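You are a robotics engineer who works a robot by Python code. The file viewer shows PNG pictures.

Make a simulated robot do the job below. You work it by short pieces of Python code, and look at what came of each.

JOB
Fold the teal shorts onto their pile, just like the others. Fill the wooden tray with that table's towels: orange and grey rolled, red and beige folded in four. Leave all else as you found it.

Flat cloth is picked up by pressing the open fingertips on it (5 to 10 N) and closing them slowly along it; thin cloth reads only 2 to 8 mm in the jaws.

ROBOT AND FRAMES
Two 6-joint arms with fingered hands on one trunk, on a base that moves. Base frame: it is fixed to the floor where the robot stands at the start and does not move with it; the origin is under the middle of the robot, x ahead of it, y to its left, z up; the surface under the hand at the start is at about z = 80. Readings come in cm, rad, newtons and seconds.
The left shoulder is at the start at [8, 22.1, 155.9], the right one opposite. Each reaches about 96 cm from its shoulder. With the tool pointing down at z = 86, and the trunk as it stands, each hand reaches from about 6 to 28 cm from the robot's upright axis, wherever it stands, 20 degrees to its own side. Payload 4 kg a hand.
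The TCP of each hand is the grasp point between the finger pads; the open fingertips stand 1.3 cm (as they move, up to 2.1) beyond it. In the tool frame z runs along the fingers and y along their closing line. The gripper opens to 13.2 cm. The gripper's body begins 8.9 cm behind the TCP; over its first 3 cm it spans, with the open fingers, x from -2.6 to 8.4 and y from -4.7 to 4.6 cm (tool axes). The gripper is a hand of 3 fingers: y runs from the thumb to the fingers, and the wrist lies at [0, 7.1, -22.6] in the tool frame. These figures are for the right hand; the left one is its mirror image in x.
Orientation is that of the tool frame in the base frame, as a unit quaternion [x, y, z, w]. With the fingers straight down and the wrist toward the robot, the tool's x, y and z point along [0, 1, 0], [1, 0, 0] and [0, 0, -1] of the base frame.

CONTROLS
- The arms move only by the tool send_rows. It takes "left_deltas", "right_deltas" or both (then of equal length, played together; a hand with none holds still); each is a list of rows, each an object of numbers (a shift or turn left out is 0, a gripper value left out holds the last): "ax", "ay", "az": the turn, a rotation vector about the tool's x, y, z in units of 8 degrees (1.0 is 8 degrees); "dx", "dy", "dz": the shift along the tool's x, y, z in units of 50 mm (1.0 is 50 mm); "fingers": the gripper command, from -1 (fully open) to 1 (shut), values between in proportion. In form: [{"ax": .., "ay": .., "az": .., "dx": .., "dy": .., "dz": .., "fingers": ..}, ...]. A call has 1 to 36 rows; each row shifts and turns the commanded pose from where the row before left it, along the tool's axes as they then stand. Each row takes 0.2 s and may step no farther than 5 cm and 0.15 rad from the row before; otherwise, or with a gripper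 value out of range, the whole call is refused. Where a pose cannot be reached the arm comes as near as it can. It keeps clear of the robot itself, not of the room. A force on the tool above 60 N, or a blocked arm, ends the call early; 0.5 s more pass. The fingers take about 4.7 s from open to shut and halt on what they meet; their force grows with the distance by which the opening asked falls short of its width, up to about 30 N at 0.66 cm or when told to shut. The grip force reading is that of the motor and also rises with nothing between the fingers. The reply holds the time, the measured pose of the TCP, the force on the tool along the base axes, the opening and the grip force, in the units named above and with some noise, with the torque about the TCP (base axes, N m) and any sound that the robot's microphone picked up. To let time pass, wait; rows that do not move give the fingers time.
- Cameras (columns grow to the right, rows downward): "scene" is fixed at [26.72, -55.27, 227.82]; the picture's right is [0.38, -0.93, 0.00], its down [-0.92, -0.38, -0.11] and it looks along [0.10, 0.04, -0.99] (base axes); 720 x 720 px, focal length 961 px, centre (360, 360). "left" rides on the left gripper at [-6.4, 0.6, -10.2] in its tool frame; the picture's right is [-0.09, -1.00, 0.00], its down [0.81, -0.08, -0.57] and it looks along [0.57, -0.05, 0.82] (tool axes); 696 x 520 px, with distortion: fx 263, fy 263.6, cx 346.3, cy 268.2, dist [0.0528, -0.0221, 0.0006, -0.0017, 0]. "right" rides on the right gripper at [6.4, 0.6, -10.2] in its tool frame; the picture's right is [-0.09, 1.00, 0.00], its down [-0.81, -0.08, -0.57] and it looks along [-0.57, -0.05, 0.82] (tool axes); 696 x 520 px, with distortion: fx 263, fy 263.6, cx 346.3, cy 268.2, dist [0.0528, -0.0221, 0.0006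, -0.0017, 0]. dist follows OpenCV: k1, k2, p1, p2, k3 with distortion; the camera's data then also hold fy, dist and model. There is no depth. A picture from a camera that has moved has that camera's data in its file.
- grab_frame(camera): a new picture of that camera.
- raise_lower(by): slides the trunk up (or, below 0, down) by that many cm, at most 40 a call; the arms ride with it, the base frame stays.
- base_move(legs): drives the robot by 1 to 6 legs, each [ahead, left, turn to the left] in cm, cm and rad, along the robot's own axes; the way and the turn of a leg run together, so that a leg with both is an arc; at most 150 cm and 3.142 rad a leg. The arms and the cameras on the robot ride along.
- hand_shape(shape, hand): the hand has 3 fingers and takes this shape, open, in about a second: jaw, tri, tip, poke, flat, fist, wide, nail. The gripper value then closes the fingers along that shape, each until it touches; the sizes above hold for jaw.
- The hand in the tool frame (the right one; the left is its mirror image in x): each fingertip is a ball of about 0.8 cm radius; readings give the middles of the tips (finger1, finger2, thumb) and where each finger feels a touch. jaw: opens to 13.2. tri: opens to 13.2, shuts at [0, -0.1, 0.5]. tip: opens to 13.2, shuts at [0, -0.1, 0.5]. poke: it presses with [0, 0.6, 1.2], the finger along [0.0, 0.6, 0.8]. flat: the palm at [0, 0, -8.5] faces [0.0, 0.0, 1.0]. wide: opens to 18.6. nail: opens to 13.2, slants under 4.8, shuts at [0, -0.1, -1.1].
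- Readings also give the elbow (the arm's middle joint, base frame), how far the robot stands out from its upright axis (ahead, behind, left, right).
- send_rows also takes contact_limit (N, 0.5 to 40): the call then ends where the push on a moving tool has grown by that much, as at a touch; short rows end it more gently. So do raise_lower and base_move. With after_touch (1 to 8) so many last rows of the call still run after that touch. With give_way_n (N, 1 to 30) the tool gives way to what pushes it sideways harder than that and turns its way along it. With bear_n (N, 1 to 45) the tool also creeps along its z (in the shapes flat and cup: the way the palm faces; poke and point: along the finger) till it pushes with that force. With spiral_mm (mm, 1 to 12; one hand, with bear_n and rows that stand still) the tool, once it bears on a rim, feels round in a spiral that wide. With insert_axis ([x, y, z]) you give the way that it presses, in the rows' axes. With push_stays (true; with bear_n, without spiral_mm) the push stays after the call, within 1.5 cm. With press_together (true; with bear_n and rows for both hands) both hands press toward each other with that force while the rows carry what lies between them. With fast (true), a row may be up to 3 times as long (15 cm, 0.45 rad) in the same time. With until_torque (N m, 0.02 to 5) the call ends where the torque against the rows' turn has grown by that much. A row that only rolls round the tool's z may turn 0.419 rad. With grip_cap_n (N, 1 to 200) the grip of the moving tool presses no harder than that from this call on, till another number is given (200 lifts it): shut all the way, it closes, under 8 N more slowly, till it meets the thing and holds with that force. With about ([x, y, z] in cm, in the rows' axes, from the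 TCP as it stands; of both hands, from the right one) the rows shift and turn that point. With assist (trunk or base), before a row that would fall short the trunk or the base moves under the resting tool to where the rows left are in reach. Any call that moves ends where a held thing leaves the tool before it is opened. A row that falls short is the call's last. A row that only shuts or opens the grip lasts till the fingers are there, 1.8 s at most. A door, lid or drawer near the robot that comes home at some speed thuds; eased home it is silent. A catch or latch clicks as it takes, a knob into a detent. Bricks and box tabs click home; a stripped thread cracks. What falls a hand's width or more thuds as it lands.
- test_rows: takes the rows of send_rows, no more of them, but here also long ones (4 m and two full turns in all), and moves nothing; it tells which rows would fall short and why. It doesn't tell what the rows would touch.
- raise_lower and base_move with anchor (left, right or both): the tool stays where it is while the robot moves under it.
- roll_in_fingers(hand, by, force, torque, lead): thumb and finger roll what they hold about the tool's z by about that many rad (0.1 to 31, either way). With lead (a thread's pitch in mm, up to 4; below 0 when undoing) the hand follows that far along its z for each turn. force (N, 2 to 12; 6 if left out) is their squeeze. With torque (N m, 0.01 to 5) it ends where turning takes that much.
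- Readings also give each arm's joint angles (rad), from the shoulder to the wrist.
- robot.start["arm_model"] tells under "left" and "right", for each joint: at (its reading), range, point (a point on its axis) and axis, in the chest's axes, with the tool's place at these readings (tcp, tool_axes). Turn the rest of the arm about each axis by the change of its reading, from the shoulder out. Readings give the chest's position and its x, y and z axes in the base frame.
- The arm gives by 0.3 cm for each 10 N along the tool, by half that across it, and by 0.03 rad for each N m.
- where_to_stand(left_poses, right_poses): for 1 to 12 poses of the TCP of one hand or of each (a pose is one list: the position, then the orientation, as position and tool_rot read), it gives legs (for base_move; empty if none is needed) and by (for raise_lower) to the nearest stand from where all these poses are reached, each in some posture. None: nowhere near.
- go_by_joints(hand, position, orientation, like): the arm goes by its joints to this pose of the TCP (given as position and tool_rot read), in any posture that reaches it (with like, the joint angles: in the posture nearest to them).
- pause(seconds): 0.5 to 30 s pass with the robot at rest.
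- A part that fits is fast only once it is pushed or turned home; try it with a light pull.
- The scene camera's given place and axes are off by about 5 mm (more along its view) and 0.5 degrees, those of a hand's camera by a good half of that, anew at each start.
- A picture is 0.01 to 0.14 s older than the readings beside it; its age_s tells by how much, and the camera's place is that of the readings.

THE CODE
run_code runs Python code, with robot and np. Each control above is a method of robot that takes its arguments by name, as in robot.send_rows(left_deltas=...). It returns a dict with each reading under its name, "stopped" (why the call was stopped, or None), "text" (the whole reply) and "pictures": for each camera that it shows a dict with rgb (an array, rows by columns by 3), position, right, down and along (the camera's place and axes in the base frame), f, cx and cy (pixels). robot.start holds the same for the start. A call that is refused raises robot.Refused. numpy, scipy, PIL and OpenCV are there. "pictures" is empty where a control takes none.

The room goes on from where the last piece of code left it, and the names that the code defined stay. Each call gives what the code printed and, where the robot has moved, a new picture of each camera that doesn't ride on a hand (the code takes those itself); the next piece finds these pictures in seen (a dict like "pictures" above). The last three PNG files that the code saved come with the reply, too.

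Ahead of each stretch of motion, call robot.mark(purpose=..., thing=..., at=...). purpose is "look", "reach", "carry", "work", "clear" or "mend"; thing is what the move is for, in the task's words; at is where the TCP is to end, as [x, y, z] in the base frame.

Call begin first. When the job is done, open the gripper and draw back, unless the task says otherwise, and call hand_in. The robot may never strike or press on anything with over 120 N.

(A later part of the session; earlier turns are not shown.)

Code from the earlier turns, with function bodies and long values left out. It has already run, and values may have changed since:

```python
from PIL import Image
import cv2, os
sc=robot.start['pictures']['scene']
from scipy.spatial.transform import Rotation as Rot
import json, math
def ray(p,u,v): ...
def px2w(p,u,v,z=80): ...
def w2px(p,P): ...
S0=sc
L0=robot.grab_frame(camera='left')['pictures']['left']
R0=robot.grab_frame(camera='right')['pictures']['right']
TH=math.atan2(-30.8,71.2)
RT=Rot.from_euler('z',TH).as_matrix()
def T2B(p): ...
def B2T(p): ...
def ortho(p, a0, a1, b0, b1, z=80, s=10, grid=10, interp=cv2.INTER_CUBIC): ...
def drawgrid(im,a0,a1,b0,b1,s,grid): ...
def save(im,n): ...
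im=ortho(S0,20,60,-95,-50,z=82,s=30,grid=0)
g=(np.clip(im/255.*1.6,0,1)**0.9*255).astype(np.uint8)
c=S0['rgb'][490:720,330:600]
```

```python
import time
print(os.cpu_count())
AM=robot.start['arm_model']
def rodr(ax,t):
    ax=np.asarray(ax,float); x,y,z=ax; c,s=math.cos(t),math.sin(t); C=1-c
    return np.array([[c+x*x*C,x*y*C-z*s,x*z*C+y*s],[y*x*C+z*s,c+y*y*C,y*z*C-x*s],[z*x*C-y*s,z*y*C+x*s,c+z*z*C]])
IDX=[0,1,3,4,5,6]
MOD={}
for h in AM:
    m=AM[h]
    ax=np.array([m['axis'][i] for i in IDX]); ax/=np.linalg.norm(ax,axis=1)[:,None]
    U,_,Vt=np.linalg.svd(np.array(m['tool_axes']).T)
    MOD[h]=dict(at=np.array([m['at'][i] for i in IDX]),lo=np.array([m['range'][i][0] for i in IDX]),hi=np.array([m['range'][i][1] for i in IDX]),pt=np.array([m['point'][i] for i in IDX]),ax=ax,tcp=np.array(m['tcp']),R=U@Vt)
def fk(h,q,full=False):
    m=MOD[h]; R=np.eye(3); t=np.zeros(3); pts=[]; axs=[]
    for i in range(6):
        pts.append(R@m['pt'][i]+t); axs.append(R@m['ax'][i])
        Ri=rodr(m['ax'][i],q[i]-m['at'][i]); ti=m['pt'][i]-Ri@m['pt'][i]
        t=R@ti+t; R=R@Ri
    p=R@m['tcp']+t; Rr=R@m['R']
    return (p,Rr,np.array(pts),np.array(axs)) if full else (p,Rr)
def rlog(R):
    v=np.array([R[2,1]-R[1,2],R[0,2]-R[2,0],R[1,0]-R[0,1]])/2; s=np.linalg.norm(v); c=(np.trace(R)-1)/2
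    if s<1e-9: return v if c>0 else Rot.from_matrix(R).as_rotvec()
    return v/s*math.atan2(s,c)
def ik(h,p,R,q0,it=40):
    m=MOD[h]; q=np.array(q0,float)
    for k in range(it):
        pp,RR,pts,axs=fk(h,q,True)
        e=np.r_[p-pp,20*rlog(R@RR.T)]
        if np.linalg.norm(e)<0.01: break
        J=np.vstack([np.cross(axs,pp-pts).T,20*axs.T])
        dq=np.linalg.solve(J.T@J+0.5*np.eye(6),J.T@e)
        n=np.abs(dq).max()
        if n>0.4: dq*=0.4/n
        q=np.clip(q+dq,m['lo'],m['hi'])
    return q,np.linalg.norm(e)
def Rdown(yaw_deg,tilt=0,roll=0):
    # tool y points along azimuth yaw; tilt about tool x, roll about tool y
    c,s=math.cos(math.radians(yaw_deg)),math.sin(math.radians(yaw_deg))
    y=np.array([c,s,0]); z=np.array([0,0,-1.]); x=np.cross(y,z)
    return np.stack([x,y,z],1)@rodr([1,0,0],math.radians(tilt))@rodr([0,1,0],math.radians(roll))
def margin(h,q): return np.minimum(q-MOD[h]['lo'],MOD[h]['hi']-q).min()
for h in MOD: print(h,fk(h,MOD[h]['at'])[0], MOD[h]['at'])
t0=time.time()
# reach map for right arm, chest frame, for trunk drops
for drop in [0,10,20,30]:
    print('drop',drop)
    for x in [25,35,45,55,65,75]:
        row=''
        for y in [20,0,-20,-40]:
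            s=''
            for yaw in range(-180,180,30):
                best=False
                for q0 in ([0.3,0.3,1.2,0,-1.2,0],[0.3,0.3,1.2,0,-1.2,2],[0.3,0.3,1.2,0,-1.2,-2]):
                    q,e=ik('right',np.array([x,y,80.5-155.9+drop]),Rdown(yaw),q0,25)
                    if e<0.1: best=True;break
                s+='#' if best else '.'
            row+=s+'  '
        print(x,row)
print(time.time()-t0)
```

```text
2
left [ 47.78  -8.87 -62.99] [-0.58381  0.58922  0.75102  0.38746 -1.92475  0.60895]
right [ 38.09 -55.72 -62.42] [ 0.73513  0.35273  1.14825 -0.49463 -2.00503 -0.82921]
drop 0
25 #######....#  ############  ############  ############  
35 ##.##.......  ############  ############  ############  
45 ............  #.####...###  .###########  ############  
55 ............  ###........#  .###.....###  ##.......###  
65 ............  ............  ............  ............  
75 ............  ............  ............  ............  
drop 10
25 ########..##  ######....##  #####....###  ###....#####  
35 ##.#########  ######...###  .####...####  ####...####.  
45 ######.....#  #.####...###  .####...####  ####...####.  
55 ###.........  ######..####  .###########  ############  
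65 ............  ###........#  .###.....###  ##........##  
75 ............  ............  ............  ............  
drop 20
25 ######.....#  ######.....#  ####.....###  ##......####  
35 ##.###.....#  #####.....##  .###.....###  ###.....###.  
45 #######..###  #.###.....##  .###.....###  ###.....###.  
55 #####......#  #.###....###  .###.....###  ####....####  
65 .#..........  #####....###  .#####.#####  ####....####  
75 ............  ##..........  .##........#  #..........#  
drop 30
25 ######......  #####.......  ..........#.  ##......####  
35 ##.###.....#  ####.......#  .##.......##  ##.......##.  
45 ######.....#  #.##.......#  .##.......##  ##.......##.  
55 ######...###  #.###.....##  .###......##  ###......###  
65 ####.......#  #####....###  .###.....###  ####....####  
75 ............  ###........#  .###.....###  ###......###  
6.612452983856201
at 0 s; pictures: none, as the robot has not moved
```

```python
ST=robot.start
def pose(r,h): return np.array(r[h+'_position'],float),Rot.from_quat(r[h+'_tool_rot']).as_matrix()
def tips(r,h):
    p,R=pose(r,h); return np.array([p+R@np.array(t) for t in r[h+'_fingertips']])
def crop(p,P,half=30,k=8,pts=None,gain=1.0):
    u,v=w2px(p,P); u0,v0=int(u)-half,int(v)-half
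    M=np.array([[k,0,-(u0)*k+ (k-1)/2],[0,k,-(v0)*k+(k-1)/2]],float)
    im=cv2.warpAffine(np.ascontiguousarray(p['rgb']),M,(2*half*k,2*half*k),flags=cv2.INTER_CUBIC)
    im=np.clip(im*gain,0,255).astype(np.uint8)
    for Q in (pts if pts is not None else []):
        a,b=w2px(p,Q); d=np.linalg.norm(np.array(Q)-p['position'])
        cv2.circle(im,(int((a-u0)*k+(k-1)/2),int((b-v0)*k+(k-1)/2)),int(0.8*p['f']/d*k),(255,0,0),1)
    return im
tl=tips(ST,'left'); tr=tips(ST,'right')
save(np.hstack([crop(S0,tl[2],pts=tl),crop(S0,tl[0],pts=tl),crop(S0,tr[2],pts=tr)]),'tips')
save(np.hstack([crop(L0,tl.mean(0),half=230,k=2,pts=tl),crop(R0,tr.mean(0),half=230,k=2,pts=tr)]),'tips2')
```

```text
at 0 s; pictures: tips.png, tips2.png
```

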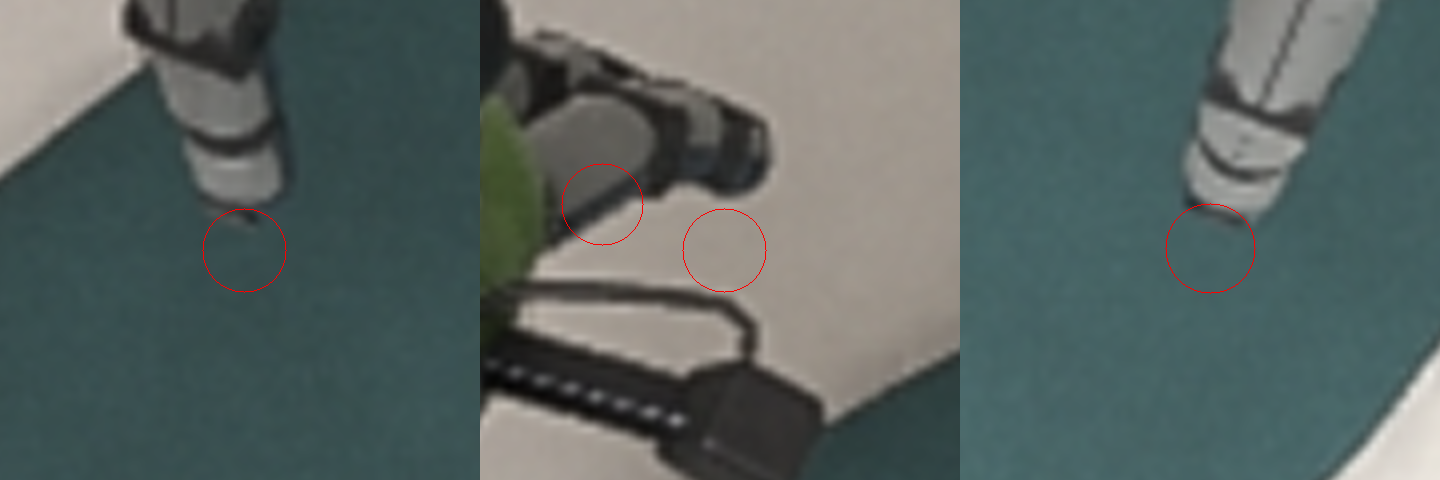

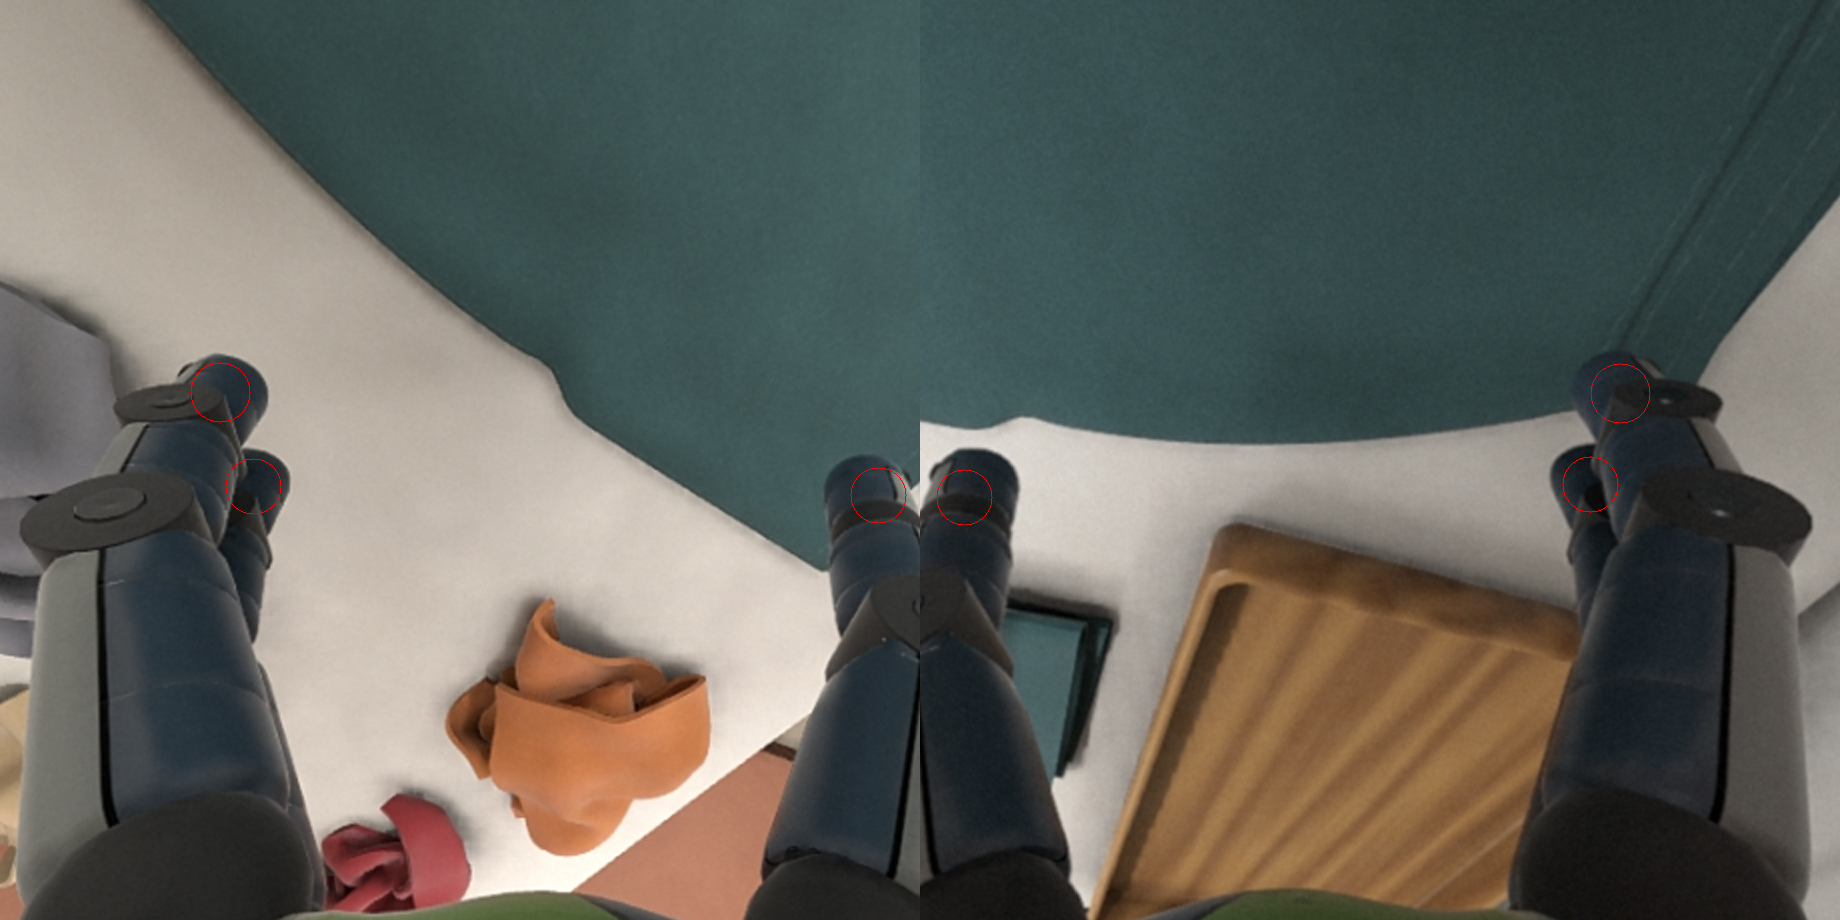

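```python
from scipy.optimize import least_squares
from scipy.spatial import cKDTree
def rays(p,uv):
    uv=np.asarray(uv,float)
    if 'dist' in p:
        K=np.array([[p['f'],0,p['cx']],[0,p.get('fy',p['f']),p['cy']],[0,0,1]])
        xy=cv2.undistortPoints(uv.reshape(-1,1,2),K,np.array(p['dist'])).reshape(-1,2)
    else: xy=(uv-[p['cx'],p['cy']])/p['f']
    return np.array(p['along'])+xy[:,:1]*np.array(p['right'])+xy[:,1:]*np.array(p['down'])
def pxs2T(p,uv,z):
    d=rays(p,uv); o=np.array(p['position']); return (o+d*((z-o[2])/d[:,2:3]))@RT
def adj(p,rv,dp=(0,0,0)):
    q=dict(p); R=Rot.from_rotvec(rv).as_matrix()
    for k in ['right','down','along']: q[k]=R@np.array(p[k])
    q['position']=np.array(p['position'])+dp; return q
def teal_edge(p):
    im=p['rgb'].astype(float); g=cv2.GaussianBlur(im,(0,0),0.7)
    teal=(g[...,1]-g[...,0]>12)&(g[...,1]<125)&(np.abs(g[...,1]-g[...,2])<14)
    bright=g[...,0]>120
    e=cv2.Canny(p['rgb'][...,0].copy(),100,200)>0
    k=np.ones((5,5),np.uint8)
    e&=(cv2.dilate(teal.astype(np.uint8),k)>0)&(cv2.dilate(bright.astype(np.uint8),k)>0)
    v,u=np.nonzero(e); return np.stack([u,v],1).astype(float)
eS,eL,eR=teal_edge(S0),teal_edge(L0),teal_edge(R0)
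P=pxs2T(L0,eL,80); eL=eL[(P[:,1]<17.5)]
P=pxs2T(R0,eR,80); eR=eR[(P[:,1]>-48)]
tipobs=[]
for Q,(du,dv) in [(tl[2],(-0.5,-8.5)),(tl[0],(0,-12)),(tr[2],(1.5,-8.5))]:
    u,v=w2px(S0,Q); tipobs.append((Q,u+du,v+dv))
def res(x):
    S=adj(S0,x[:3]*0.01,x[3:6]); L=adj(L0,x[6:9]*0.01); R=adj(R0,x[9:12]*0.01); z=x[12]
    ps=pxs2T(S,eS,z)[:,:2]; tree=cKDTree(ps); out=[]
    for p,e in ((L,eL[::6]),(R,eR[::6])):
        q=pxs2T(p,e,z)[:,:2]; d,i=tree.query(q,k=9)
        nb=ps[i]; c=nb.mean(1); C=np.einsum('nki,nkj->nij',nb-c[:,None],nb-c[:,None]); w,V=np.linalg.eigh(C)
        out.append(np.abs(((q-c)*V[:,:,0]).sum(1))/0.4*(d[:,0]<2.5))
    for Q,u,v in tipobs:
        a,b=w2px(S,Q); out.append([(a-u)/1.5,(b-v)/1.5])
    out+= [x[:3]/0.6,x[3:6]/[.4,.4,.8],x[6:12]/0.35]
    return np.concatenate(out)
x0=np.zeros(13); x0[12]=79.7
x0[:3]=-np.array(S0['right'])*0.9
best=None
for sg in (1,-1):
    x0[:3]=sg*np.array(S0['right'])*0.9
    s=least_squares(res,x0,loss='soft_l1',diff_step=None,x_scale=1)
    print(s.x.round(2),s.cost)
    if best is None or (np.abs(res(s.x)[-18:-12]).sum()<np.abs(res(best.x)[-18:-12]).sum()): best=s
XC=best.x
def SC(p): return adj(p,XC[:3]*0.01,XC[3:6])
a=ortho(SC(S0),10,100,-70,50,z=XC[12],s=12,grid=0); b=ortho(L0,10,100,-70,50,z=XC[12],s=12,grid=0); c=ortho(R0,10,100,-70,50,z=XC[12],s=12,grid=0)
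m=b.copy(); m[:,720:]=c[:,720:]
save(drawgrid((a*.55+m*.45).astype(np.uint8),10,100,-70,50,12,10),'blend')
```

```text
[-1.510e+00  1.377e+01 -6.920e+00  1.940e+00 -1.000e-02 -3.340e+00
  2.530e+00 -1.232e+01 -5.100e-01 -4.280e+00 -3.000e-02  2.420e+00
  8.374e+01] 466.3570264022379
[-8.000e-02  9.400e-01 -2.400e-01 -5.000e-02 -4.000e-02 -1.010e+00
 -7.000e-02 -2.500e-01 -6.000e-02 -8.000e-02  4.000e-02  3.200e-01
  7.996e+01] 10.175720825680715
at 0 s; pictures: blend.png
```

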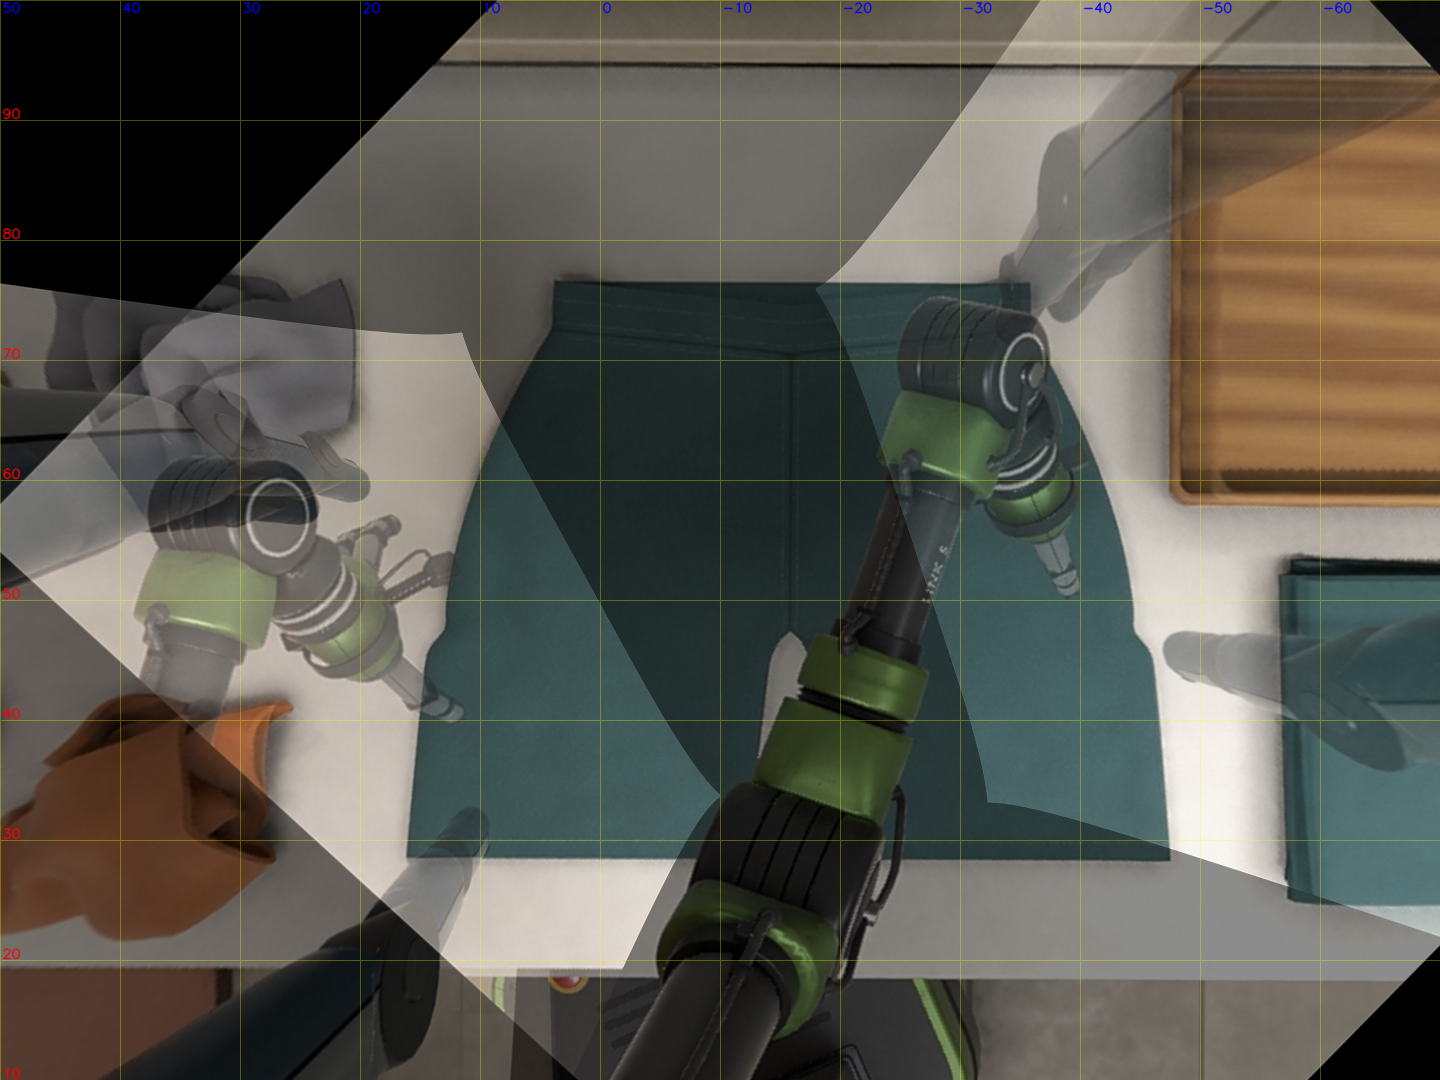

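```python
def Rz(t): return rodr([0,0,1],t)
def segd(p1,q1,p2,q2):
    d1=q1-p1; d2=q2-p2; r=p1-p2; a=d1@d1; e=d2@d2; f=d2@r; c=d1@r; b=d1@d2; den=a*e-b*b
    s=min(1,max(0,(b*f-c*e)/den)) if den>1e-9 else 0
    t=(b*s+f)/e
    if t<0: t=0; s=min(1,max(0,-c/a))
    elif t>1: t=1; s=min(1,max(0,(b-c)/a))
    return np.linalg.norm(p1+d1*s-p2-d2*t)
def caps(h,q):
    p,R,pts,axs=fk(h,q,True); sx=1 if h=='right' else -1
    cam=p+R@np.array([6.4*sx,.6,-10.2])
    return [(pts[1],pts[2],7),(pts[2],pts[4],6.5),(pts[4],p+R@np.array([0,0,-11]),5.5),(p+R@np.array([0,0,-11]),p+R@np.array([0,0,-3]),4),(cam,p+R@np.array([0,0,-11]),2.5)]
def clear(ql,qr):
    return min(segd(a,b,c,d)-r-s for a,b,r in caps('left',ql) for c,d,s in caps('right',qr))
SEEDS=[[0.3,0.3,1.2,0,-1.2,0],[0.3,0.3,1.2,0,-1.2,2],[0.3,0.3,1.2,0,-1.2,-2]]
def toChest(stand,pT,RTl):
    # stand: a,b,heading(deg, table frame),chest z
    Rc=Rz(math.radians(stand[2])); c=np.array([stand[0],stand[1],stand[3]])+Rc@np.array([.35,-.4,0])
    return Rc.T@(np.asarray(pT)-c),Rc.T@RTl
def solve_path(h,stand,poses,q0=None):
    out=None
    for s in ([q0] if q0 is not None else SEEDS):
        qs=[]; q=s; ok=True
        for i,(p,R) in enumerate(poses):
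            st=stand[i] if isinstance(stand,list) else stand
            q,e=ik(h,*toChest(st,p,R),q,30)
            if e>0.1: ok=False;break
            qs.append(q)
        if ok:
            m=min(margin(h,q) for q in qs)
            if out is None or m>out[1]: out=(qs,m)
    return out
def foldposes(a,b0,b1,yaw,hmax,n=5,tilt_end=0):
    return [(np.array([a,(b0+b1)/2+(b0-b1)/2*math.cos(t),81+hmax*math.sin(t)]),Rdown(yaw,tilt_end*t/math.pi)) for t in np.linspace(0,math.pi,n)]
t0=time.time(); out=[]
for hd in [-30,-15,0,15,23.4,35]:
  for sa in [0,6]:
    for sb in [-40,-30,-20,-10,0]:
      for cz in [142,132]:
        st=(sa,sb,hd,cz)
        for far,near in (('right','left'),('left','right')):
            if (far=='right' and hd<0) or (far=='left' and hd>0): continue
            F={y:solve_path(far,st,foldposes(73,2.3,-33.9,y,15,3)) for y in (90,-90)}
            if not any(F.values()): continue
            N={y:solve_path(near,st,foldposes(32,14.3,-45.9,y,25,3)) for y in (90,-90)}
            for yf in F:
                for yn in N:
                    if F[yf] and N[yn]:
                        c=min(clear(*((a,b) if far=='left' else (b,a))) for a,b in zip(F[yf][0],N[yn][0]))
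                        out.append((round(c,1),round(F[yf][1],2),round(N[yn][1],2),st,far,yf,yn))
print(time.time()-t0)
for o in sorted(out,reverse=True)[:25]: print(o)
```

```text
4.122297763824463
(np.float64(-1.9), np.float64(0.25), np.float64(0.13), (6, -10, 15, 142), 'right', -90, 90)
(np.float64(-2.0), np.float64(0.16), np.float64(0.11), (6, -20, -30, 142), 'left', 90, -90)
(np.float64(-2.1), np.float64(0.19), np.float64(0.13), (6, -10, 23.4, 142), 'right', -90, 90)
(np.float64(-2.3), np.float64(0.26), np.float64(0.12), (6, -20, -15, 142), 'left', 90, -90)
(np.float64(-3.9), np.float64(0.12), np.float64(0.12), (6, -10, 35, 142), 'right', -90, 90)
(np.float64(-5.0), np.float64(0.33), np.float64(0.0), (6, -20, 23.4, 142), 'right', -90, 90)
at 0 s; pictures: none, as the robot has not moved
```

```python
def chk(st,pl,Rl,pr,Rr):
    a=solve_path('left',st,[(np.array(pl,float),Rl)]); b=solve_path('right',st,[(np.array(pr,float),Rr)])
    if not a or not b: return (bool(a),bool(b))
    return round(clear(a[0][0],b[0][0]),1),round(a[1],2),round(b[1],2),a[0][0].round(2).tolist(),b[0][0].round(2).tolist()
for cz in [144,140,136]:
    for yl,yr in [(90,-90),(-90,-90),(90,90)]:
        print(cz,yl,yr,chk((0,0,23.4,cz),[32,13,81],Rdown(yl),[73,1,81],Rdown(yr)))
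print()
for st in [(4,-30,23.4,140),(4,-40,23.4,140),(6,-40,10,140),(6,-45,0,140),(6,-50,10,140),(6,-50,0,140),(6,-55,0,140)]:
    for t in [0,30]:
        print(st,t,chk(st,[32,-44,82],Rdown(90,t),[73,-32,82],Rdown(-90,-t)))
print(Rdown(90,30)[:,2],Rdown(-90,-30)[:,2])
```

```text
144 90 -90 (np.float64(22.9), np.float64(0.47), np.float64(0.57), [-0.5, -0.12, 1.72, 0.69, -1.53, 1.66], [0.21, 0.67, 0.61, 0.74, -1.22, 1.52])
144 -90 -90 (np.float64(11.2), np.float64(0.11), np.float64(0.57), [-0.89, -0.01, 1.61, -0.64, -1.89, -1.21], [0.21, 0.67, 0.61, 0.74, -1.22, 1.52])
144 90 90 (True, False)
140 90 -90 (np.float64(20.4), np.float64(0.39), np.float64(0.65), [-0.5, -0.13, 1.84, 0.7, -1.62, 1.74], [0.21, 0.6, 0.85, 0.7, -1.36, 1.64])
140 -90 -90 (np.float64(8.1), np.float64(0.02), np.float64(0.65), [-0.89, -0.02, 1.73, -0.67, -1.99, -1.28], [0.21, 0.6, 0.85, 0.7, -1.36, 1.64])
140 90 90 (np.float64(19.2), np.float64(0.39), np.float64(0.18), [-0.5, -0.13, 1.84, 0.7, -1.62, 1.74], [-0.01, 0.94, 0.21, -0.63, -1.5, -0.99])
136 90 -90 (np.float64(18.0), np.float64(0.3), np.float64(0.55), [-0.5, -0.12, 1.95, 0.7, -1.71, 1.81], [0.21, 0.58, 1.01, 0.69, -1.46, 1.73])
136 -90 -90 (False, True)
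136 90 90 (np.float64(15.4), np.float64(0.3), np.float64(0.28), [-0.5, -0.12, 1.95, 0.7, -1.71, 1.81], [-0.01, 0.77, 0.67, -0.64, -1.73, -1.16])

(4, -30, 23.4, 140) 0 (np.float64(-2.8), np.float64(0.66), np.float64(0.52), [-1.21, 0.11, 1.62, 0.5, -1.22, 2.32], [0.25, 0.43, 1.16, 0.69, -1.49, 1.7])
(4, -30, 23.4, 140) 30 (np.float64(6.1), np.float64(0.86), np.float64(0.53), [-1.0, -0.07, 1.62, 1.17, -1.01, 1.78], [0.04, 0.54, 1.0, 0.17, -1.48, 1.93])
(4, -40, 23.4, 140) 0 (np.float64(3.1), np.float64(0.66), np.float64(0.67), [-1.01, -0.07, 1.81, 0.58, -1.34, 2.16], [0.08, 0.51, 1.03, 0.68, -1.34, 1.81])
(4, -40, 23.4, 140) 30 (np.float64(13.2), np.float64(0.75), np.float64(0.63), [-0.73, -0.19, 1.74, 1.21, -1.26, 1.67], [-0.11, 0.73, 0.66, 0.16, -1.31, 2.06])
(6, -40, 10, 140) 0 (np.float64(5.6), np.float64(0.6), np.float64(0.75), [-0.91, -0.23, 1.96, 0.52, -1.27, 2.27], [-0.2, 0.65, 0.79, 0.69, -1.24, 1.78])
(6, -40, 10, 140) 30 (True, False)
(6, -45, 0, 140) 0 (True, False)
(6, -45, 0, 140) 30 (True, False)
(6, -50, 10, 140) 0 (True, False)
(6, -50, 10, 140) 30 (True, False)
(6, -50, 0, 140) 0 (True, False)
(6, -50, 0, 140) 30 (True, False)
(6, -55, 0, 140) 0 (True, False)
(6, -55, 0, 140) 30 (True, False)
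[-3.06161700e-17 -5.00000000e-01 -8.66025404e-01] [ 3.06161700e-17 -5.00000000e-01 -8.66025404e-01]
at 0 s; pictures: none, as the robot has not moved
```

```python
for st in [(4,-36,23.4,140),(4,-42,23.4,140),(4,-48,23.4,140),(6,-42,10,140),(6,-48,10,140),(6,-45,0,137)]:
    for t in [0,15,30]:
        print(st,t,chk(st,[32,-44,82],Rdown(90,-t),[73,-32,82],Rdown(-90,t)))
print()
for st in [(4,-42,23.4,140),(2,-48,10,140),(2,-48,0,140)]:
    for y in [180,160]:
        print(st,y,chk(st,[48.5,-18,81],Rdown(y),[48.5,-42,81],Rdown(-y)))
    print(st,chk(st,[48.5,-18,81],Rdown(90),[48.5,-42,81],Rdown(-90)))
    print(st,'pile',chk(st,[25,-59,85],Rdown(180),[25,-83,85],Rdown(180)))
```

```text
(4, -36, 23.4, 140) 0 (np.float64(0.6), np.float64(0.71), np.float64(0.61), [-1.1, -0.0, 1.74, 0.54, -1.29, 2.23], [0.15, 0.47, 1.09, 0.68, -1.4, 1.77])
(4, -36, 23.4, 140) 15 (np.float64(-3.0), np.float64(0.57), np.float64(0.6), [-1.21, 0.11, 1.64, 0.3, -1.44, 2.38], [0.25, 0.45, 1.06, 0.96, -1.4, 1.61])
(4, -36, 23.4, 140) 30 (np.float64(-4.5), np.float64(0.44), np.float64(0.57), [-1.3, 0.23, 1.46, 0.11, -1.56, 2.47], [0.34, 0.46, 0.92, 1.24, -1.44, 1.42])
(4, -42, 23.4, 140) 0 (np.float64(4.3), np.float64(0.64), np.float64(0.7), [-0.96, -0.1, 1.84, 0.59, -1.37, 2.12], [0.04, 0.54, 0.98, 0.67, -1.3, 1.83])
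(4, -42, 23.4, 140) 15 (np.float64(0.5), np.float64(0.52), np.float64(0.71), [-1.1, 0.0, 1.77, 0.33, -1.49, 2.28], [0.14, 0.49, 0.99, 0.96, -1.3, 1.65])
(4, -42, 23.4, 140) 30 (np.float64(-2.1), np.float64(0.4), np.float64(0.68), [-1.21, 0.11, 1.62, 0.12, -1.61, 2.39], [0.22, 0.49, 0.87, 1.26, -1.33, 1.43])
(4, -48, 23.4, 140) 0 (np.float64(8.2), np.float64(0.55), np.float64(0.78), [-0.8, -0.17, 1.91, 0.64, -1.46, 1.99], [-0.05, 0.64, 0.82, 0.67, -1.19, 1.86])
(4, -48, 23.4, 140) 15 (np.float64(4.2), np.float64(0.47), np.float64(0.82), [-0.97, -0.09, 1.87, 0.37, -1.54, 2.16], [0.04, 0.57, 0.86, 0.97, -1.19, 1.67])
(4, -48, 23.4, 140) 30 (np.float64(1.3), np.float64(0.36), np.float64(0.73), [-1.1, 0.0, 1.75, 0.14, -1.64, 2.28], [0.12, 0.55, 0.76, 1.29, -1.22, 1.42])
(6, -42, 10, 140) 0 (np.float64(7.0), np.float64(0.57), np.float64(0.69), [-0.86, -0.26, 1.99, 0.55, -1.29, 2.22], [-0.23, 0.69, 0.72, 0.69, -1.19, 1.78])
(6, -42, 10, 140) 15 (np.float64(3.0), np.float64(0.56), np.float64(0.72), [-1.01, -0.15, 1.92, 0.29, -1.45, 2.41], [-0.14, 0.63, 0.75, 0.99, -1.21, 1.59])
(6, -42, 10, 140) 30 (np.float64(1.3), np.float64(0.39), np.float64(0.57), [-1.12, -0.02, 1.78, 0.1, -1.62, 2.53], [-0.06, 0.64, 0.61, 1.3, -1.25, 1.34])
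(6, -48, 10, 140) 0 (np.float64(12.9), np.float64(0.5), np.float64(0.29), [-0.67, -0.36, 2.06, 0.61, -1.37, 2.05], [-0.32, 0.9, 0.32, 0.75, -0.99, 1.71])
(6, -48, 10, 140) 15 (np.float64(7.5), np.float64(0.53), np.float64(0.48), [-0.86, -0.26, 2.02, 0.33, -1.48, 2.28], [-0.23, 0.76, 0.52, 1.03, -1.07, 1.55])
(6, -48, 10, 140) 30 (np.float64(7.1), np.float64(0.38), np.float64(0.26), [-1.01, -0.15, 1.91, 0.12, -1.63, 2.42], [-0.16, 0.81, 0.29, 1.39, -1.13, 1.2])
(6, -45, 0, 137) 0 (True, False)
(6, -45, 0, 137) 15 (True, False)
(6, -45, 0, 137) 30 (True, False)

(4, -42, 23.4, 140) 180 (False, True)
(4, -42, 23.4, 140) 160 (np.float64(13.0), np.float64(0.35), np.float64(0.16), [-0.33, 0.03, 1.68, 0.31, -1.08, 2.65], [-0.19, -0.32, 2.01, -0.19, -1.02, -2.85])
(4, -42, 23.4, 140) (np.float64(13.0), np.float64(0.26), np.float64(0.55), [-0.24, 0.22, 1.43, 0.7, -1.75, 1.5], [0.06, -0.22, 1.92, 0.66, -1.46, 1.93])
(4, -42, 23.4, 140) pile (True, False)
(2, -48, 10, 140) 180 (np.float64(10.5), np.float64(0.09), np.float64(0.68), [0.02, -0.06, 1.77, 0.15, -1.03, 2.91], [-0.59, 0.0, 1.71, -0.49, -1.21, -2.32])
(2, -48, 10, 140) 160 (np.float64(13.0), np.float64(0.53), np.float64(0.27), [0.08, -0.03, 1.75, 0.41, -1.15, 2.47], [-0.54, -0.03, 1.74, -0.26, -1.06, -2.73])
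(2, -48, 10, 140) (np.float64(13.0), np.float64(0.15), np.float64(0.65), [0.15, 0.17, 1.5, 0.69, -1.86, 1.39], [-0.34, 0.04, 1.66, 0.61, -1.36, 2.06])
(2, -48, 10, 140) pile (np.float64(-7.2), np.float64(0.44), np.float64(0.25), [-1.41, -0.05, 1.88, -0.65, -1.57, -1.99], [1.47, -0.64, 2.32, 0.67, -1.48, 1.85])
(2, -48, 0, 140) 180 (np.float64(10.2), np.float64(0.15), np.float64(0.66), [0.25, -0.15, 1.87, 0.19, -1.04, 2.85], [-0.73, 0.11, 1.58, -0.48, -1.18, -2.34])
(2, -48, 0, 140) 160 (np.float64(13.0), np.float64(0.59), np.float64(0.25), [0.32, -0.12, 1.84, 0.44, -1.17, 2.41], [-0.68, 0.07, 1.62, -0.24, -1.04, -2.76])
(2, -48, 0, 140) (np.float64(13.0), np.float64(0.1), np.float64(0.66), [0.38, 0.08, 1.61, 0.68, -1.91, 1.36], [-0.5, 0.15, 1.52, 0.62, -1.34, 2.04])
(2, -48, 0, 140) pile (np.float64(-0.4), np.float64(0.38), np.float64(0.25), [-1.34, -0.11, 1.94, -0.67, -1.63, -1.92], [1.02, -0.64, 2.32, 0.6, -1.31, 2.08])
at 0 s; pictures: none, as the robot has not moved
```

```python
from scipy.interpolate import PchipInterpolator
from scipy.spatial.transform import Slerp
HANDS=('left','right')
FCMD={'left':-1.0,'right':-1.0}
def upd(r):
    global ST
    if 'left_position' in r: ST=r
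    return r
def cur(h):
    p,R=pose(ST,h); return B2T(p),RT.T@R
def curq(h): return np.array(ST[h+'_joint angles'])[IDX]
def stand():
    x,y,t=ST['robot x, y, heading']; p=B2T([x,y,0]); return (p[0],p[1],math.degrees(t-TH),ST['chest position'][2])
def T2C(pT,RTl):
    Rc=np.array(ST['chest axes']).T
    return Rc.T@(T2B(pT)-np.array(ST['chest position'])),Rc.T@RT@RTl
def w2f(w): return float(np.clip(1-2*w/13.2,-1,1))
def yawof(R): return math.degrees(math.atan2(R[1,1],R[0,1]))
def dense(W,step=4.,rot=.12,frate=.09,ease=True):
    # W: hand -> list of (p,R,w); None keeps the previous value
    K={}
    for h,l in W.items():
        p,R=cur(h); f=FCMD[h]; k=[(p,R,f)]
        for wp in l:
            wp=tuple(wp)+(None,)*(3-len(wp))
            if wp[0] is not None: p=np.array(wp[0],float)
            if wp[1] is not None: R=wp[1]
            if wp[2] is not None: f=w2f(wp[2])
            k.append((p,R,f))
        K[h]=k
    n=len(next(iter(K.values())))
    steps=np.broadcast_to(step,(n-1,))
    dur=[max(max(np.linalg.norm(k[i+1][0]-k[i][0])/steps[i],np.linalg.norm(rlog(k[i][1].T@k[i+1][1]))/rot,abs(k[i+1][2]-k[i][2])/frate,.3) for k in K.values()) for i in range(n-1)]
    T=np.r_[0,np.cumsum(dur)]
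    for sc_ in np.arange(1,3,.06):
        N=int(math.ceil(T[-1]*sc_))+(2 if ease and T[-1]>2.5 else 0)
        v=np.ones(N)
        if ease and N>4: v[0]=v[-1]=.35; v[1]=v[-2]=.75
        ts=np.clip(np.r_[0,np.cumsum(v)]/v.sum()*T[-1],0,T[-1]); out={}; ok=True
        for h,k in K.items():
            P=PchipInterpolator(T,np.array([x[0] for x in k]))(ts)
            Rs=Slerp(T,Rot.from_matrix([x[1] for x in k]))(ts).as_matrix()
            F=np.interp(ts,T,[x[2] for x in k]); out[h]=list(zip(P,Rs,F))
            if np.linalg.norm(np.diff(P,axis=0),axis=1).max()>4.9 or max(np.linalg.norm(rlog(Rs[i].T@Rs[i+1])) for i in range(N))>.147: ok=False
        if ok: return out
def torows(path):
    rows=[]
    for (p0,R0_,_),(p1,R1,f) in zip(path[:-1],path[1:]):
        d=R0_.T@(p1-p0)/5; a=rlog(R0_.T@R1)/math.radians(8)
        rows.append(dict(dx=float(d[0]),dy=float(d[1]),dz=float(d[2]),ax=float(a[0]),ay=float(a[1]),az=float(a[2]),fingers=float(np.clip(f,-1,1))))
    return rows
def check(D,verbose=True):
    n=len(next(iter(D.values()))); Q={}; rep={}; good=True
    for h in HANDS:
        q=curq(h); Q[h]=[]
        if h not in D: Q[h]=[q]*n; continue
        emax=0; mm=9; jump=0; ie=0; zmin=999
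        for i,(p,R,f) in enumerate(D[h]):
            q2,e=ik(h,*T2C(p,R),q,30)
            if i: jump=max(jump,np.abs(q2-q).max())
            q=q2; Q[h].append(q)
            if e>emax: emax=e; ie=i
            if i>0: mm=min(mm,margin(h,q))
            pts=fk(h,q,True)[2]; zmin=min(zmin,pts[2,2]+ST['chest position'][2],pts[4,2]+ST['chest position'][2])
        rep[h]=f'err {emax:.2f}@{ie} marg {mm:.2f} jump {jump:.2f} zlink {zmin:.0f} q {q.round(2).tolist()}'
        if emax>0.5: good=False
    cl=[clear(a,b) for a,b in zip(Q['left'],Q['right'])]
    if verbose: print(n-1,'rows',rep,'clear %.1f@%d'%(min(cl),int(np.argmin(cl))))
    return good,min(cl)
def brief(r=None):
    r=r or ST
    for h in HANDS:
        p,R=pose(r,h); p=B2T(p); R=RT.T@R
        print(h[0].upper(),p.round(1),'yaw %.0f'%yawof(R),'z',R[:,2].round(2),'w',r[h+'_gripper_width'],'g',r[h+'_grip_force'],'F',B2T(r[h+'_wrist_force']).round(1),'tipz',(tips(r,h)[:,2]).round(1))
    print('t',r['t'],'stand',np.round(stand(),1),'stopped:',r.get('stopped'))
def extra(r):
    for l in r['text'].split('\n'):
        k=l.split(':')[0]
        if k not in robot.start and k.strip(): print('  |',l)
def send(rows,**kw):
    n=len(next(iter(rows.values())))
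    for i in range(0,n,36):
        r=upd(robot.send_rows(**{h+'_deltas':v[i:i+36] for h,v in rows.items()},**kw))
        for h,v in rows.items():
            for x in v[i:i+36]:
                if 'fingers' in x: FCMD[h]=x['fingers']
        if r['stopped']: print('STOPPED',r['stopped']); break
    return r
def move(L=None,R=None,step=4.,rot=.12,frate=.09,dry=False,ease=True,force=False,quiet=False,**kw):
    W={h:w for h,w in (('left',L),('right',R)) if w is not None}
    D=dense(W,step,rot,frate,ease); good,cl=check(D,verbose=not quiet)
    rows={h:torows(D[h]) for h in D}
    if dry:
        t=robot.test_rows(**{h+'_deltas':v[:36] for h,v in rows.items()}); print(t['text']); return D
    if not force and (not good or cl<-4): raise RuntimeError('path not ok')
    r=send(rows,**kw)
    if not quiet: brief(r); extra(r)
    return r
def mark(purpose,thing,pT): robot.mark(purpose=purpose,thing=thing,at=[float(x) for x in T2B(pT).round(1)])
def grab(c):
    p=robot.grab_frame(camera=c)['pictures'][c]
    return SC(p) if c=='scene' else p
def handpics(n='hands',k=1.3):
    global PL,PR
    PL,PR=grab('left'),grab('right')
    save(cv2.resize(np.hstack([PL['rgb'],PR['rgb']]),None,fx=k,fy=k,interpolation=cv2.INTER_CUBIC),n)
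def top(a0=15,a1=95,b0=-70,b1=40,z=80,s=12,n='top',grid=10,gain=1.):
    global PS
    PS=grab('scene'); im=ortho(PS,a0,a1,b0,b1,z=z,s=s,grid=0)
    save(drawgrid(np.clip(im*gain,0,255).astype(np.uint8),a0,a1,b0,b1,s,grid),n)
brief()
D=move(L=[([31.5,12.5,103],Rdown(90),3.5)],R=[([73.3,.5,103],Rdown(-90),3.5)],dry=True)
for st in [(0,0,23.4,140),(3,-24,18,140),(6,-48,12,140)]:
    print(st,chk(st,[31.5,-8,103],Rdown(90),[73.3,-11,95],Rdown(-90)),chk(st,[31.5,-15,103],Rdown(90),[73.3,-15,95],Rdown(-90)))
```

```text
L [47.9 10.7 92.6] yaw 23 z [-0.  0. -1.] w 13.18 g 0.0 F [0. 0. 0.] tipz [92.1 92.1 92.2]
R [ 57.6 -36.1  93.1] yaw 23 z [ 0.  0. -1.] w 13.18 g 0.1 F [0. 0. 0.] tipz [92.6 92.6 92.7]
t 0.0 stand [-0.000e+00  1.000e-01  2.360e+01  1.559e+02] stopped: None
19 rows {'left': 'err 0.01@19 marg 0.02 jump 0.11 zlink 115 q [-0.53, -0.11, 2.01, 0.71, -1.75, 1.87]', 'right': 'err 7.26@6 marg 0.00 jump 0.18 zlink 116 q [0.23, 0.58, 1.07, 0.69, -1.52, 1.76]'} clear 16.9@19
right hand would fall short: row 1, 2, 3, 4, 5, 6, 7, 8, 9, 10, 11, 12, 13, 14, 15, 16, 17, 18, 19 (row 1: joint 5 at its end (1 is at the shoulder); short by 0.5 cm and 0.017 rad; another posture of the arm reaches the last pose; with assist the robot looks for a place from which the rows are in reach)
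left fingertips at the last pose, as now bent (base frame): [[37.8, 5.4, 102.5], [35.6, 6.4, 102.5], [30.7, -7.8, 102.7]]
right fingertips at the last pose, as now bent (base frame): [[65.5, -35.8, 102.7], [63.3, -34.8, 102.7], [70.3, -21.6, 102.8]]
(0, 0, 23.4, 140) (np.float64(-2.1), np.float64(0.18), np.float64(0.19), [-1.04, 0.26, 2.07, 0.56, -1.82, 2.49], [0.42, 0.57, 1.31, 0.73, -1.82, 1.77]) (np.float64(-6.8), np.float64(0.28), np.float64(0.15), [-1.17, 0.36, 1.91, 0.49, -1.73, 2.55], [0.49, 0.57, 1.3, 0.73, -1.86, 1.71])
(3, -24, 18, 140) (False, True) (False, True)
(6, -48, 12, 140) (False, False) (False, False)
at 0 s; pictures: scene
```

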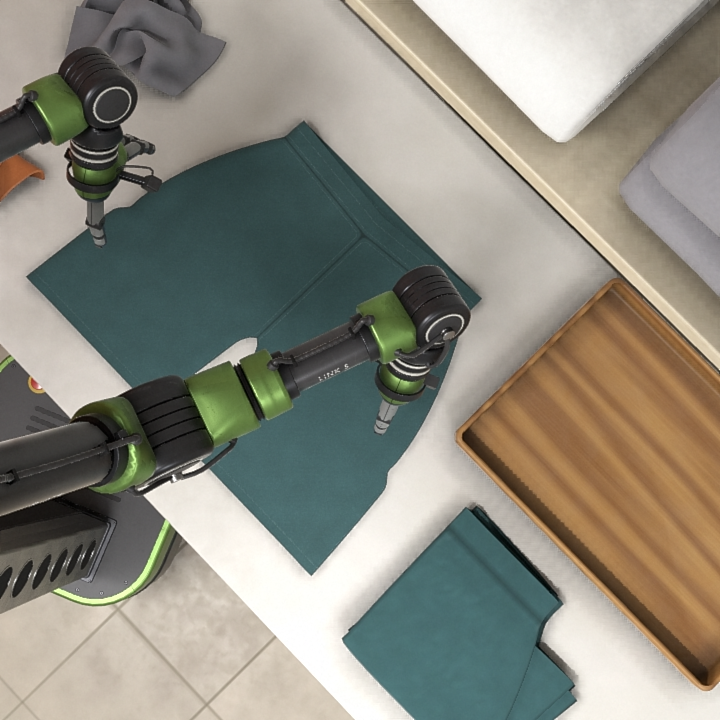

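```python
def ev(st,pl,Rl,pr,Rr):
    a=solve_path('left',st,[(np.array(pl,float),Rl)],q0=[-.6,0,1.8,.6,-1.5,2]); b=solve_path('right',st,[(np.array(pr,float),Rr)],q0=[.1,.6,.9,.7,-1.4,1.7])
    if not a or not b: return (-99,0,0)
    return clear(a[0][0],b[0][0]),a[1],b[1]
out=[]
for hd in [10,17,23.6,30]:
  for sa in [0,3,6,9]:
    for cz in [140,143,146]:
      for sb in [0,-6,-12,-18]:
        e0=ev((sa,sb,hd,cz),[31.5,12.5,81.5],Rdown(90),[73.3,.5,81.5],Rdown(-90))
        if e0[0]<0: continue
        for D_ in [28,34]:
            e1=ev((sa,sb,hd,cz),[31.5,-15.8+D_/2,95],Rdown(90,-12),[73.3,-15.8+D_/2-1,90],Rdown(-90,12))
            e2=ev((sa,sb-D_,hd,cz),[31.5,-45,83],Rdown(90,-20),[73.3,-33,83],Rdown(-90,20))
            c=min(e0[0],e1[0],e2[0]); m=min(e0[1:]+e1[1:]+e2[1:])
            out.append((round(min(c/20,m),2),round(c,1),round(m,2),(sa,sb,hd,cz),D_))
for o in sorted(out,reverse=True)[:15]: print(o)
```

```text
(np.float64(0.28), np.float64(5.6), np.float64(0.34), (3, 0, 17, 146), 34)
(np.float64(0.26), np.float64(5.7), np.float64(0.26), (3, 0, 10, 143), 34)
(np.float64(0.24), np.float64(5.2), np.float64(0.24), (9, -12, 17, 146), 34)
(np.float64(0.24), np.float64(4.7), np.float64(0.38), (6, 0, 10, 146), 34)
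(np.float64(0.23), np.float64(7.7), np.float64(0.23), (6, -12, 17, 146), 34)
(np.float64(0.22), np.float64(4.4), np.float64(0.24), (0, -6, 30, 146), 34)
(np.float64(0.21), np.float64(4.5), np.float64(0.21), (6, -12, 23.6, 146), 34)
(np.float64(0.21), np.float64(4.2), np.float64(0.36), (3, 0, 17, 146), 28)
(np.float64(0.19), np.float64(3.9), np.float64(0.25), (9, -6, 10, 146), 34)
(np.float64(0.18), np.float64(8.2), np.float64(0.18), (9, -12, 10, 146), 34)
(np.float64(0.18), np.float64(7.8), np.float64(0.18), (3, -12, 23.6, 146), 34)
(np.float64(0.18), np.float64(4.6), np.float64(0.18), (0, 0, 17, 143), 28)
(np.float64(0.18), np.float64(4.1), np.float64(0.18), (3, -12, 30, 146), 34)
(np.float64(0.18), np.float64(3.9), np.float64(0.18), (9, -12, 10, 146), 28)
(np.float64(0.18), np.float64(3.6), np.float64(0.24), (9, -12, 23.6, 146), 34)
at 0 s; pictures: none, as the robot has not moved
```

```python
def goto(a,b,hd=None,**kw):
    s=stand(); hd=s[2] if hd is None else hd
    t=math.radians(hd-s[2]); d=Rz(-math.radians(s[2])-t/2)@np.array([a-s[0],b-s[1],0])
    if abs(t)>1e-3: d*=(t/2)/math.sin(t/2)
    r=upd(robot.base_move(legs=[[float(d[0]),float(d[1]),float(t)]],**kw)); brief(r); extra(r); return r
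def trunk(z,**kw):
    r=upd(robot.raise_lower(by=float(z-stand()[3]),**kw)); brief(r); extra(r); return r
print(ev((4,-4,17,145.5),[31.5,12.5,81.5],Rdown(90),[73.3,.5,81.5],Rdown(-90)),ev((4,-38,17,145.5),[31.5,-45,83],Rdown(90,-20),[73.3,-33,83],Rdown(-90,20)))
mark('reach','teal shorts',[31.5,12.5,86])
goto(4,-4,17)
D=move(L=[([40,8,93.5],Rdown(55),8),([31.5,12.5,96.5],Rdown(90),3.5)],R=[([65,-30,92],Rdown(-35),8),([73.3,.5,96.5],Rdown(-90),3.5)],dry=True)
```

```text
(np.float64(26.25949095736854), np.float64(0.44639180429912373), np.float64(0.5337176972502626)) (np.float64(4.1090060836058235), np.float64(0.573102720011875), np.float64(0.5119221030252374))
L [52.7  1.2 92.7] yaw 17 z [-0. -0. -1.] w 13.18 g 0.0 F [-0.1 -0.6 -0.2] tipz [92.2 92.1 92.3]
R [ 57.  -46.4  93.3] yaw 17 z [ 0.  0. -1.] w 13.18 g 0.0 F [ 0.1 -0.3  0.2] tipz [92.8 92.8 92.9]
t 1.9 stand [  4.2  -4.4  16.7 155.9] stopped: None
19 rows {'left': 'err 0.01@19 marg 0.03 jump 0.13 zlink 115 q [-0.29, -0.31, 2.0, 0.7, -1.66, 1.64]', 'right': 'err 2.62@6 marg 0.00 jump 0.16 zlink 115 q [0.01, 0.6, 0.84, 0.7, -1.29, 1.71]'} clear 23.4@19
right hand would fall short: row 2, 3, 4, 5, 6, 7, 8, 9, 10, 11, 12, 13, 14, 15, 16, 17, 18, 19 (row 2: joint 5 at its end (1 is at the shoulder); short by 0.9 cm and 0.07 rad; another posture of the arm reaches the last pose; with assist the robot looks for a place from which the rows are in reach)
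left fingertips at the last pose, as now bent (base frame): [[37.8, 5.2, 96.0], [35.6, 6.1, 96.0], [30.8, -8.0, 96.1]]
right fingertips at the last pose, as now bent (base frame): [[65.6, -36.0, 96.0], [63.4, -35.0, 96.0], [70.4, -21.8, 96.1]]
at 2 s; pictures: scene
```

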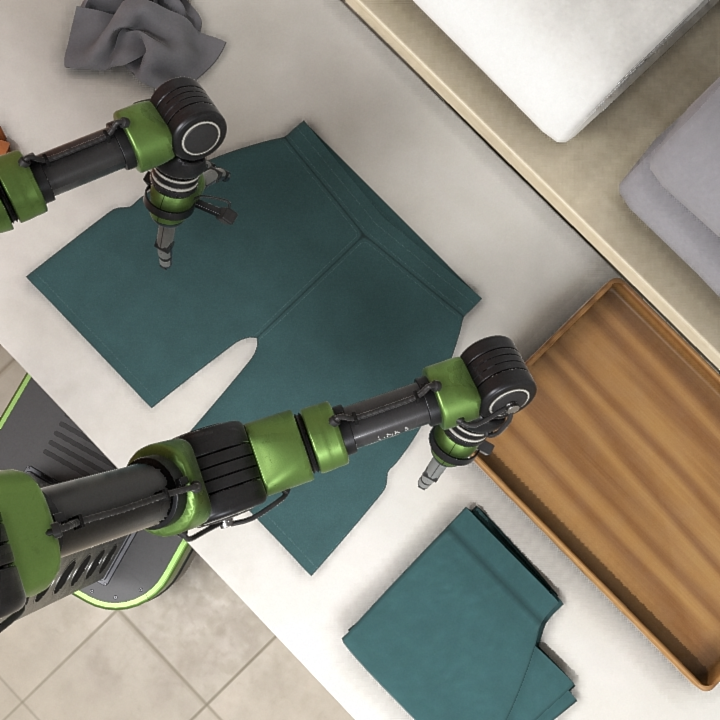

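```python
def C2T(p,R):
    Rc=np.array(ST['chest axes']).T
    return B2T(Rc@p+np.array(ST['chest position'])),RT.T@Rc@R
def densej(W,step=4.5,rot=.135,frate=.09,seeds=None):
    K={}
    for h,l in W.items():
        q=curq(h); q,_=ik(h,*T2C(*cur(h)),q); f=FCMD[h]; k=[np.r_[q,f]]
        for wp in l:
            wp=tuple(wp)+(None,)*(3-len(wp))
            cands=[]
            ss=[q]+[np.array(s,float) for s in SEEDS] if not (seeds and h in seeds) else [np.array(seeds[h],float)]
            for s in ss:
                q2,e=ik(h,*T2C(wp[0],wp[1]),s,60)
                if e<.1: cands.append((np.abs(q2-q).max()+(0 if margin(h,q2)>.08 else 3),q2))
            if not cands: raise RuntimeError(f'no ik {h} {wp[0]}')
            q=min(cands,key=lambda c:c[0])[1]
            if wp[2] is not None: f=w2f(wp[2])
            k.append(np.r_[q,f])
        K[h]=np.array(k)
    n=len(next(iter(K.values())))
    def seglen(h,a,b):
        ps=[fk(h,a[:6]+(b[:6]-a[:6])*t) for t in np.linspace(0,1,6)]
        return max(sum(np.linalg.norm(x[0]-y[0]) for x,y in zip(ps,ps[1:]))/step,sum(np.linalg.norm(rlog(x[1].T@y[1])) for x,y in zip(ps,ps[1:]))/rot,abs(b[6]-a[6])/frate,.3)
    T=np.r_[0,np.cumsum([max(seglen(h,k[i],k[i+1]) for h,k in K.items()) for i in range(n-1)])]
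    for sc_ in np.arange(1,3,.05):
        N=int(math.ceil(T[-1]*sc_))+2; v=np.ones(N)
        if N>4: v[0]=v[-1]=.35; v[1]=v[-2]=.75
        ts=np.clip(np.r_[0,np.cumsum(v)]/v.sum()*T[-1],0,T[-1]); out={}; ok=True
        for h,k in K.items():
            X=PchipInterpolator(T,k)(ts); out[h]=[C2T(*fk(h,x[:6]))+(x[6],) for x in X]
            out[h][0]=cur(h)+(FCMD[h],)
            o=out[h]
            if max(np.linalg.norm(a[0]-b[0]) for a,b in zip(o,o[1:]))>4.9 or max(np.linalg.norm(rlog(a[1].T@b[1])) for a,b in zip(o,o[1:]))>.147: ok=False
        if ok: return out
def lowest(D):
    for h in D:
        zs=[min((p+R@np.array([0,s*(13.2*(1-f)/4+.8),1.]))[2] for s in (-1,1))-.8 for p,R,f in D[h]]
        i=int(np.argmin(zs)); print(h,'lowest tip %.1f at'%zs[i],D[h][i][0].round(0),'path',[D[h][j][0].round(0).tolist() for j in np.linspace(0,len(zs)-1,6).astype(int)])
def play(D,force=False,**kw):
    good,cl=check(D)
    if not force and (not good or cl<-4): raise RuntimeError('path not ok')
    r=send({h:torows(D[h]) for h in D},**kw); brief(r); extra(r); return r
def movej(L=None,R=None,dry=False,step=4.5,rot=.135,seeds=None,**kw):
    D=densej({h:w for h,w in (('left',L),('right',R)) if w is not None},step,rot,seeds=seeds); lowest(D)
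    if dry:
        check(D); print(robot.test_rows(**{h+'_deltas':torows(D[h])[:36] for h in D})['text']); return D
    return play(D,**kw)
D=movej(L=[([31.5,12.5,96.5],Rdown(90),3.5)],R=[([73.3,.5,96.5],Rdown(-90),3.5)],dry=True)
```

```text
left lowest tip 87.7 at [47.  8. 90.] path [[53.0, 1.0, 93.0], [52.0, 3.0, 91.0], [48.0, 7.0, 90.0], [43.0, 10.0, 91.0], [37.0, 12.0, 93.0], [32.0, 13.0, 96.0]]
right lowest tip 89.3 at [ 71. -38.  93.] path [[57.0, -46.0, 93.0], [63.0, -43.0, 93.0], [73.0, -35.0, 93.0], [77.0, -25.0, 94.0], [77.0, -11.0, 95.0], [73.0, 1.0, 96.0]]
19 rows {'left': 'err 0.01@1 marg 0.10 jump 0.07 zlink 113 q [-0.29, -0.31, 2.0, 0.7, -1.66, 1.64]', 'right': 'err 0.01@0 marg 0.02 jump 0.15 zlink 116 q [0.01, 0.6, 0.84, 0.7, -1.29, 1.71]'} clear 23.4@19
every row is in reach
left fingertips at the last pose, as now bent (base frame): [[37.8, 5.2, 96.1], [35.6, 6.1, 96.1], [30.8, -8.0, 96.2]]
right fingertips at the last pose, as now bent (base frame): [[65.6, -36.0, 95.9], [63.4, -35.0, 95.9], [70.4, -21.8, 96.0]]
at 2 s; pictures: scene
```

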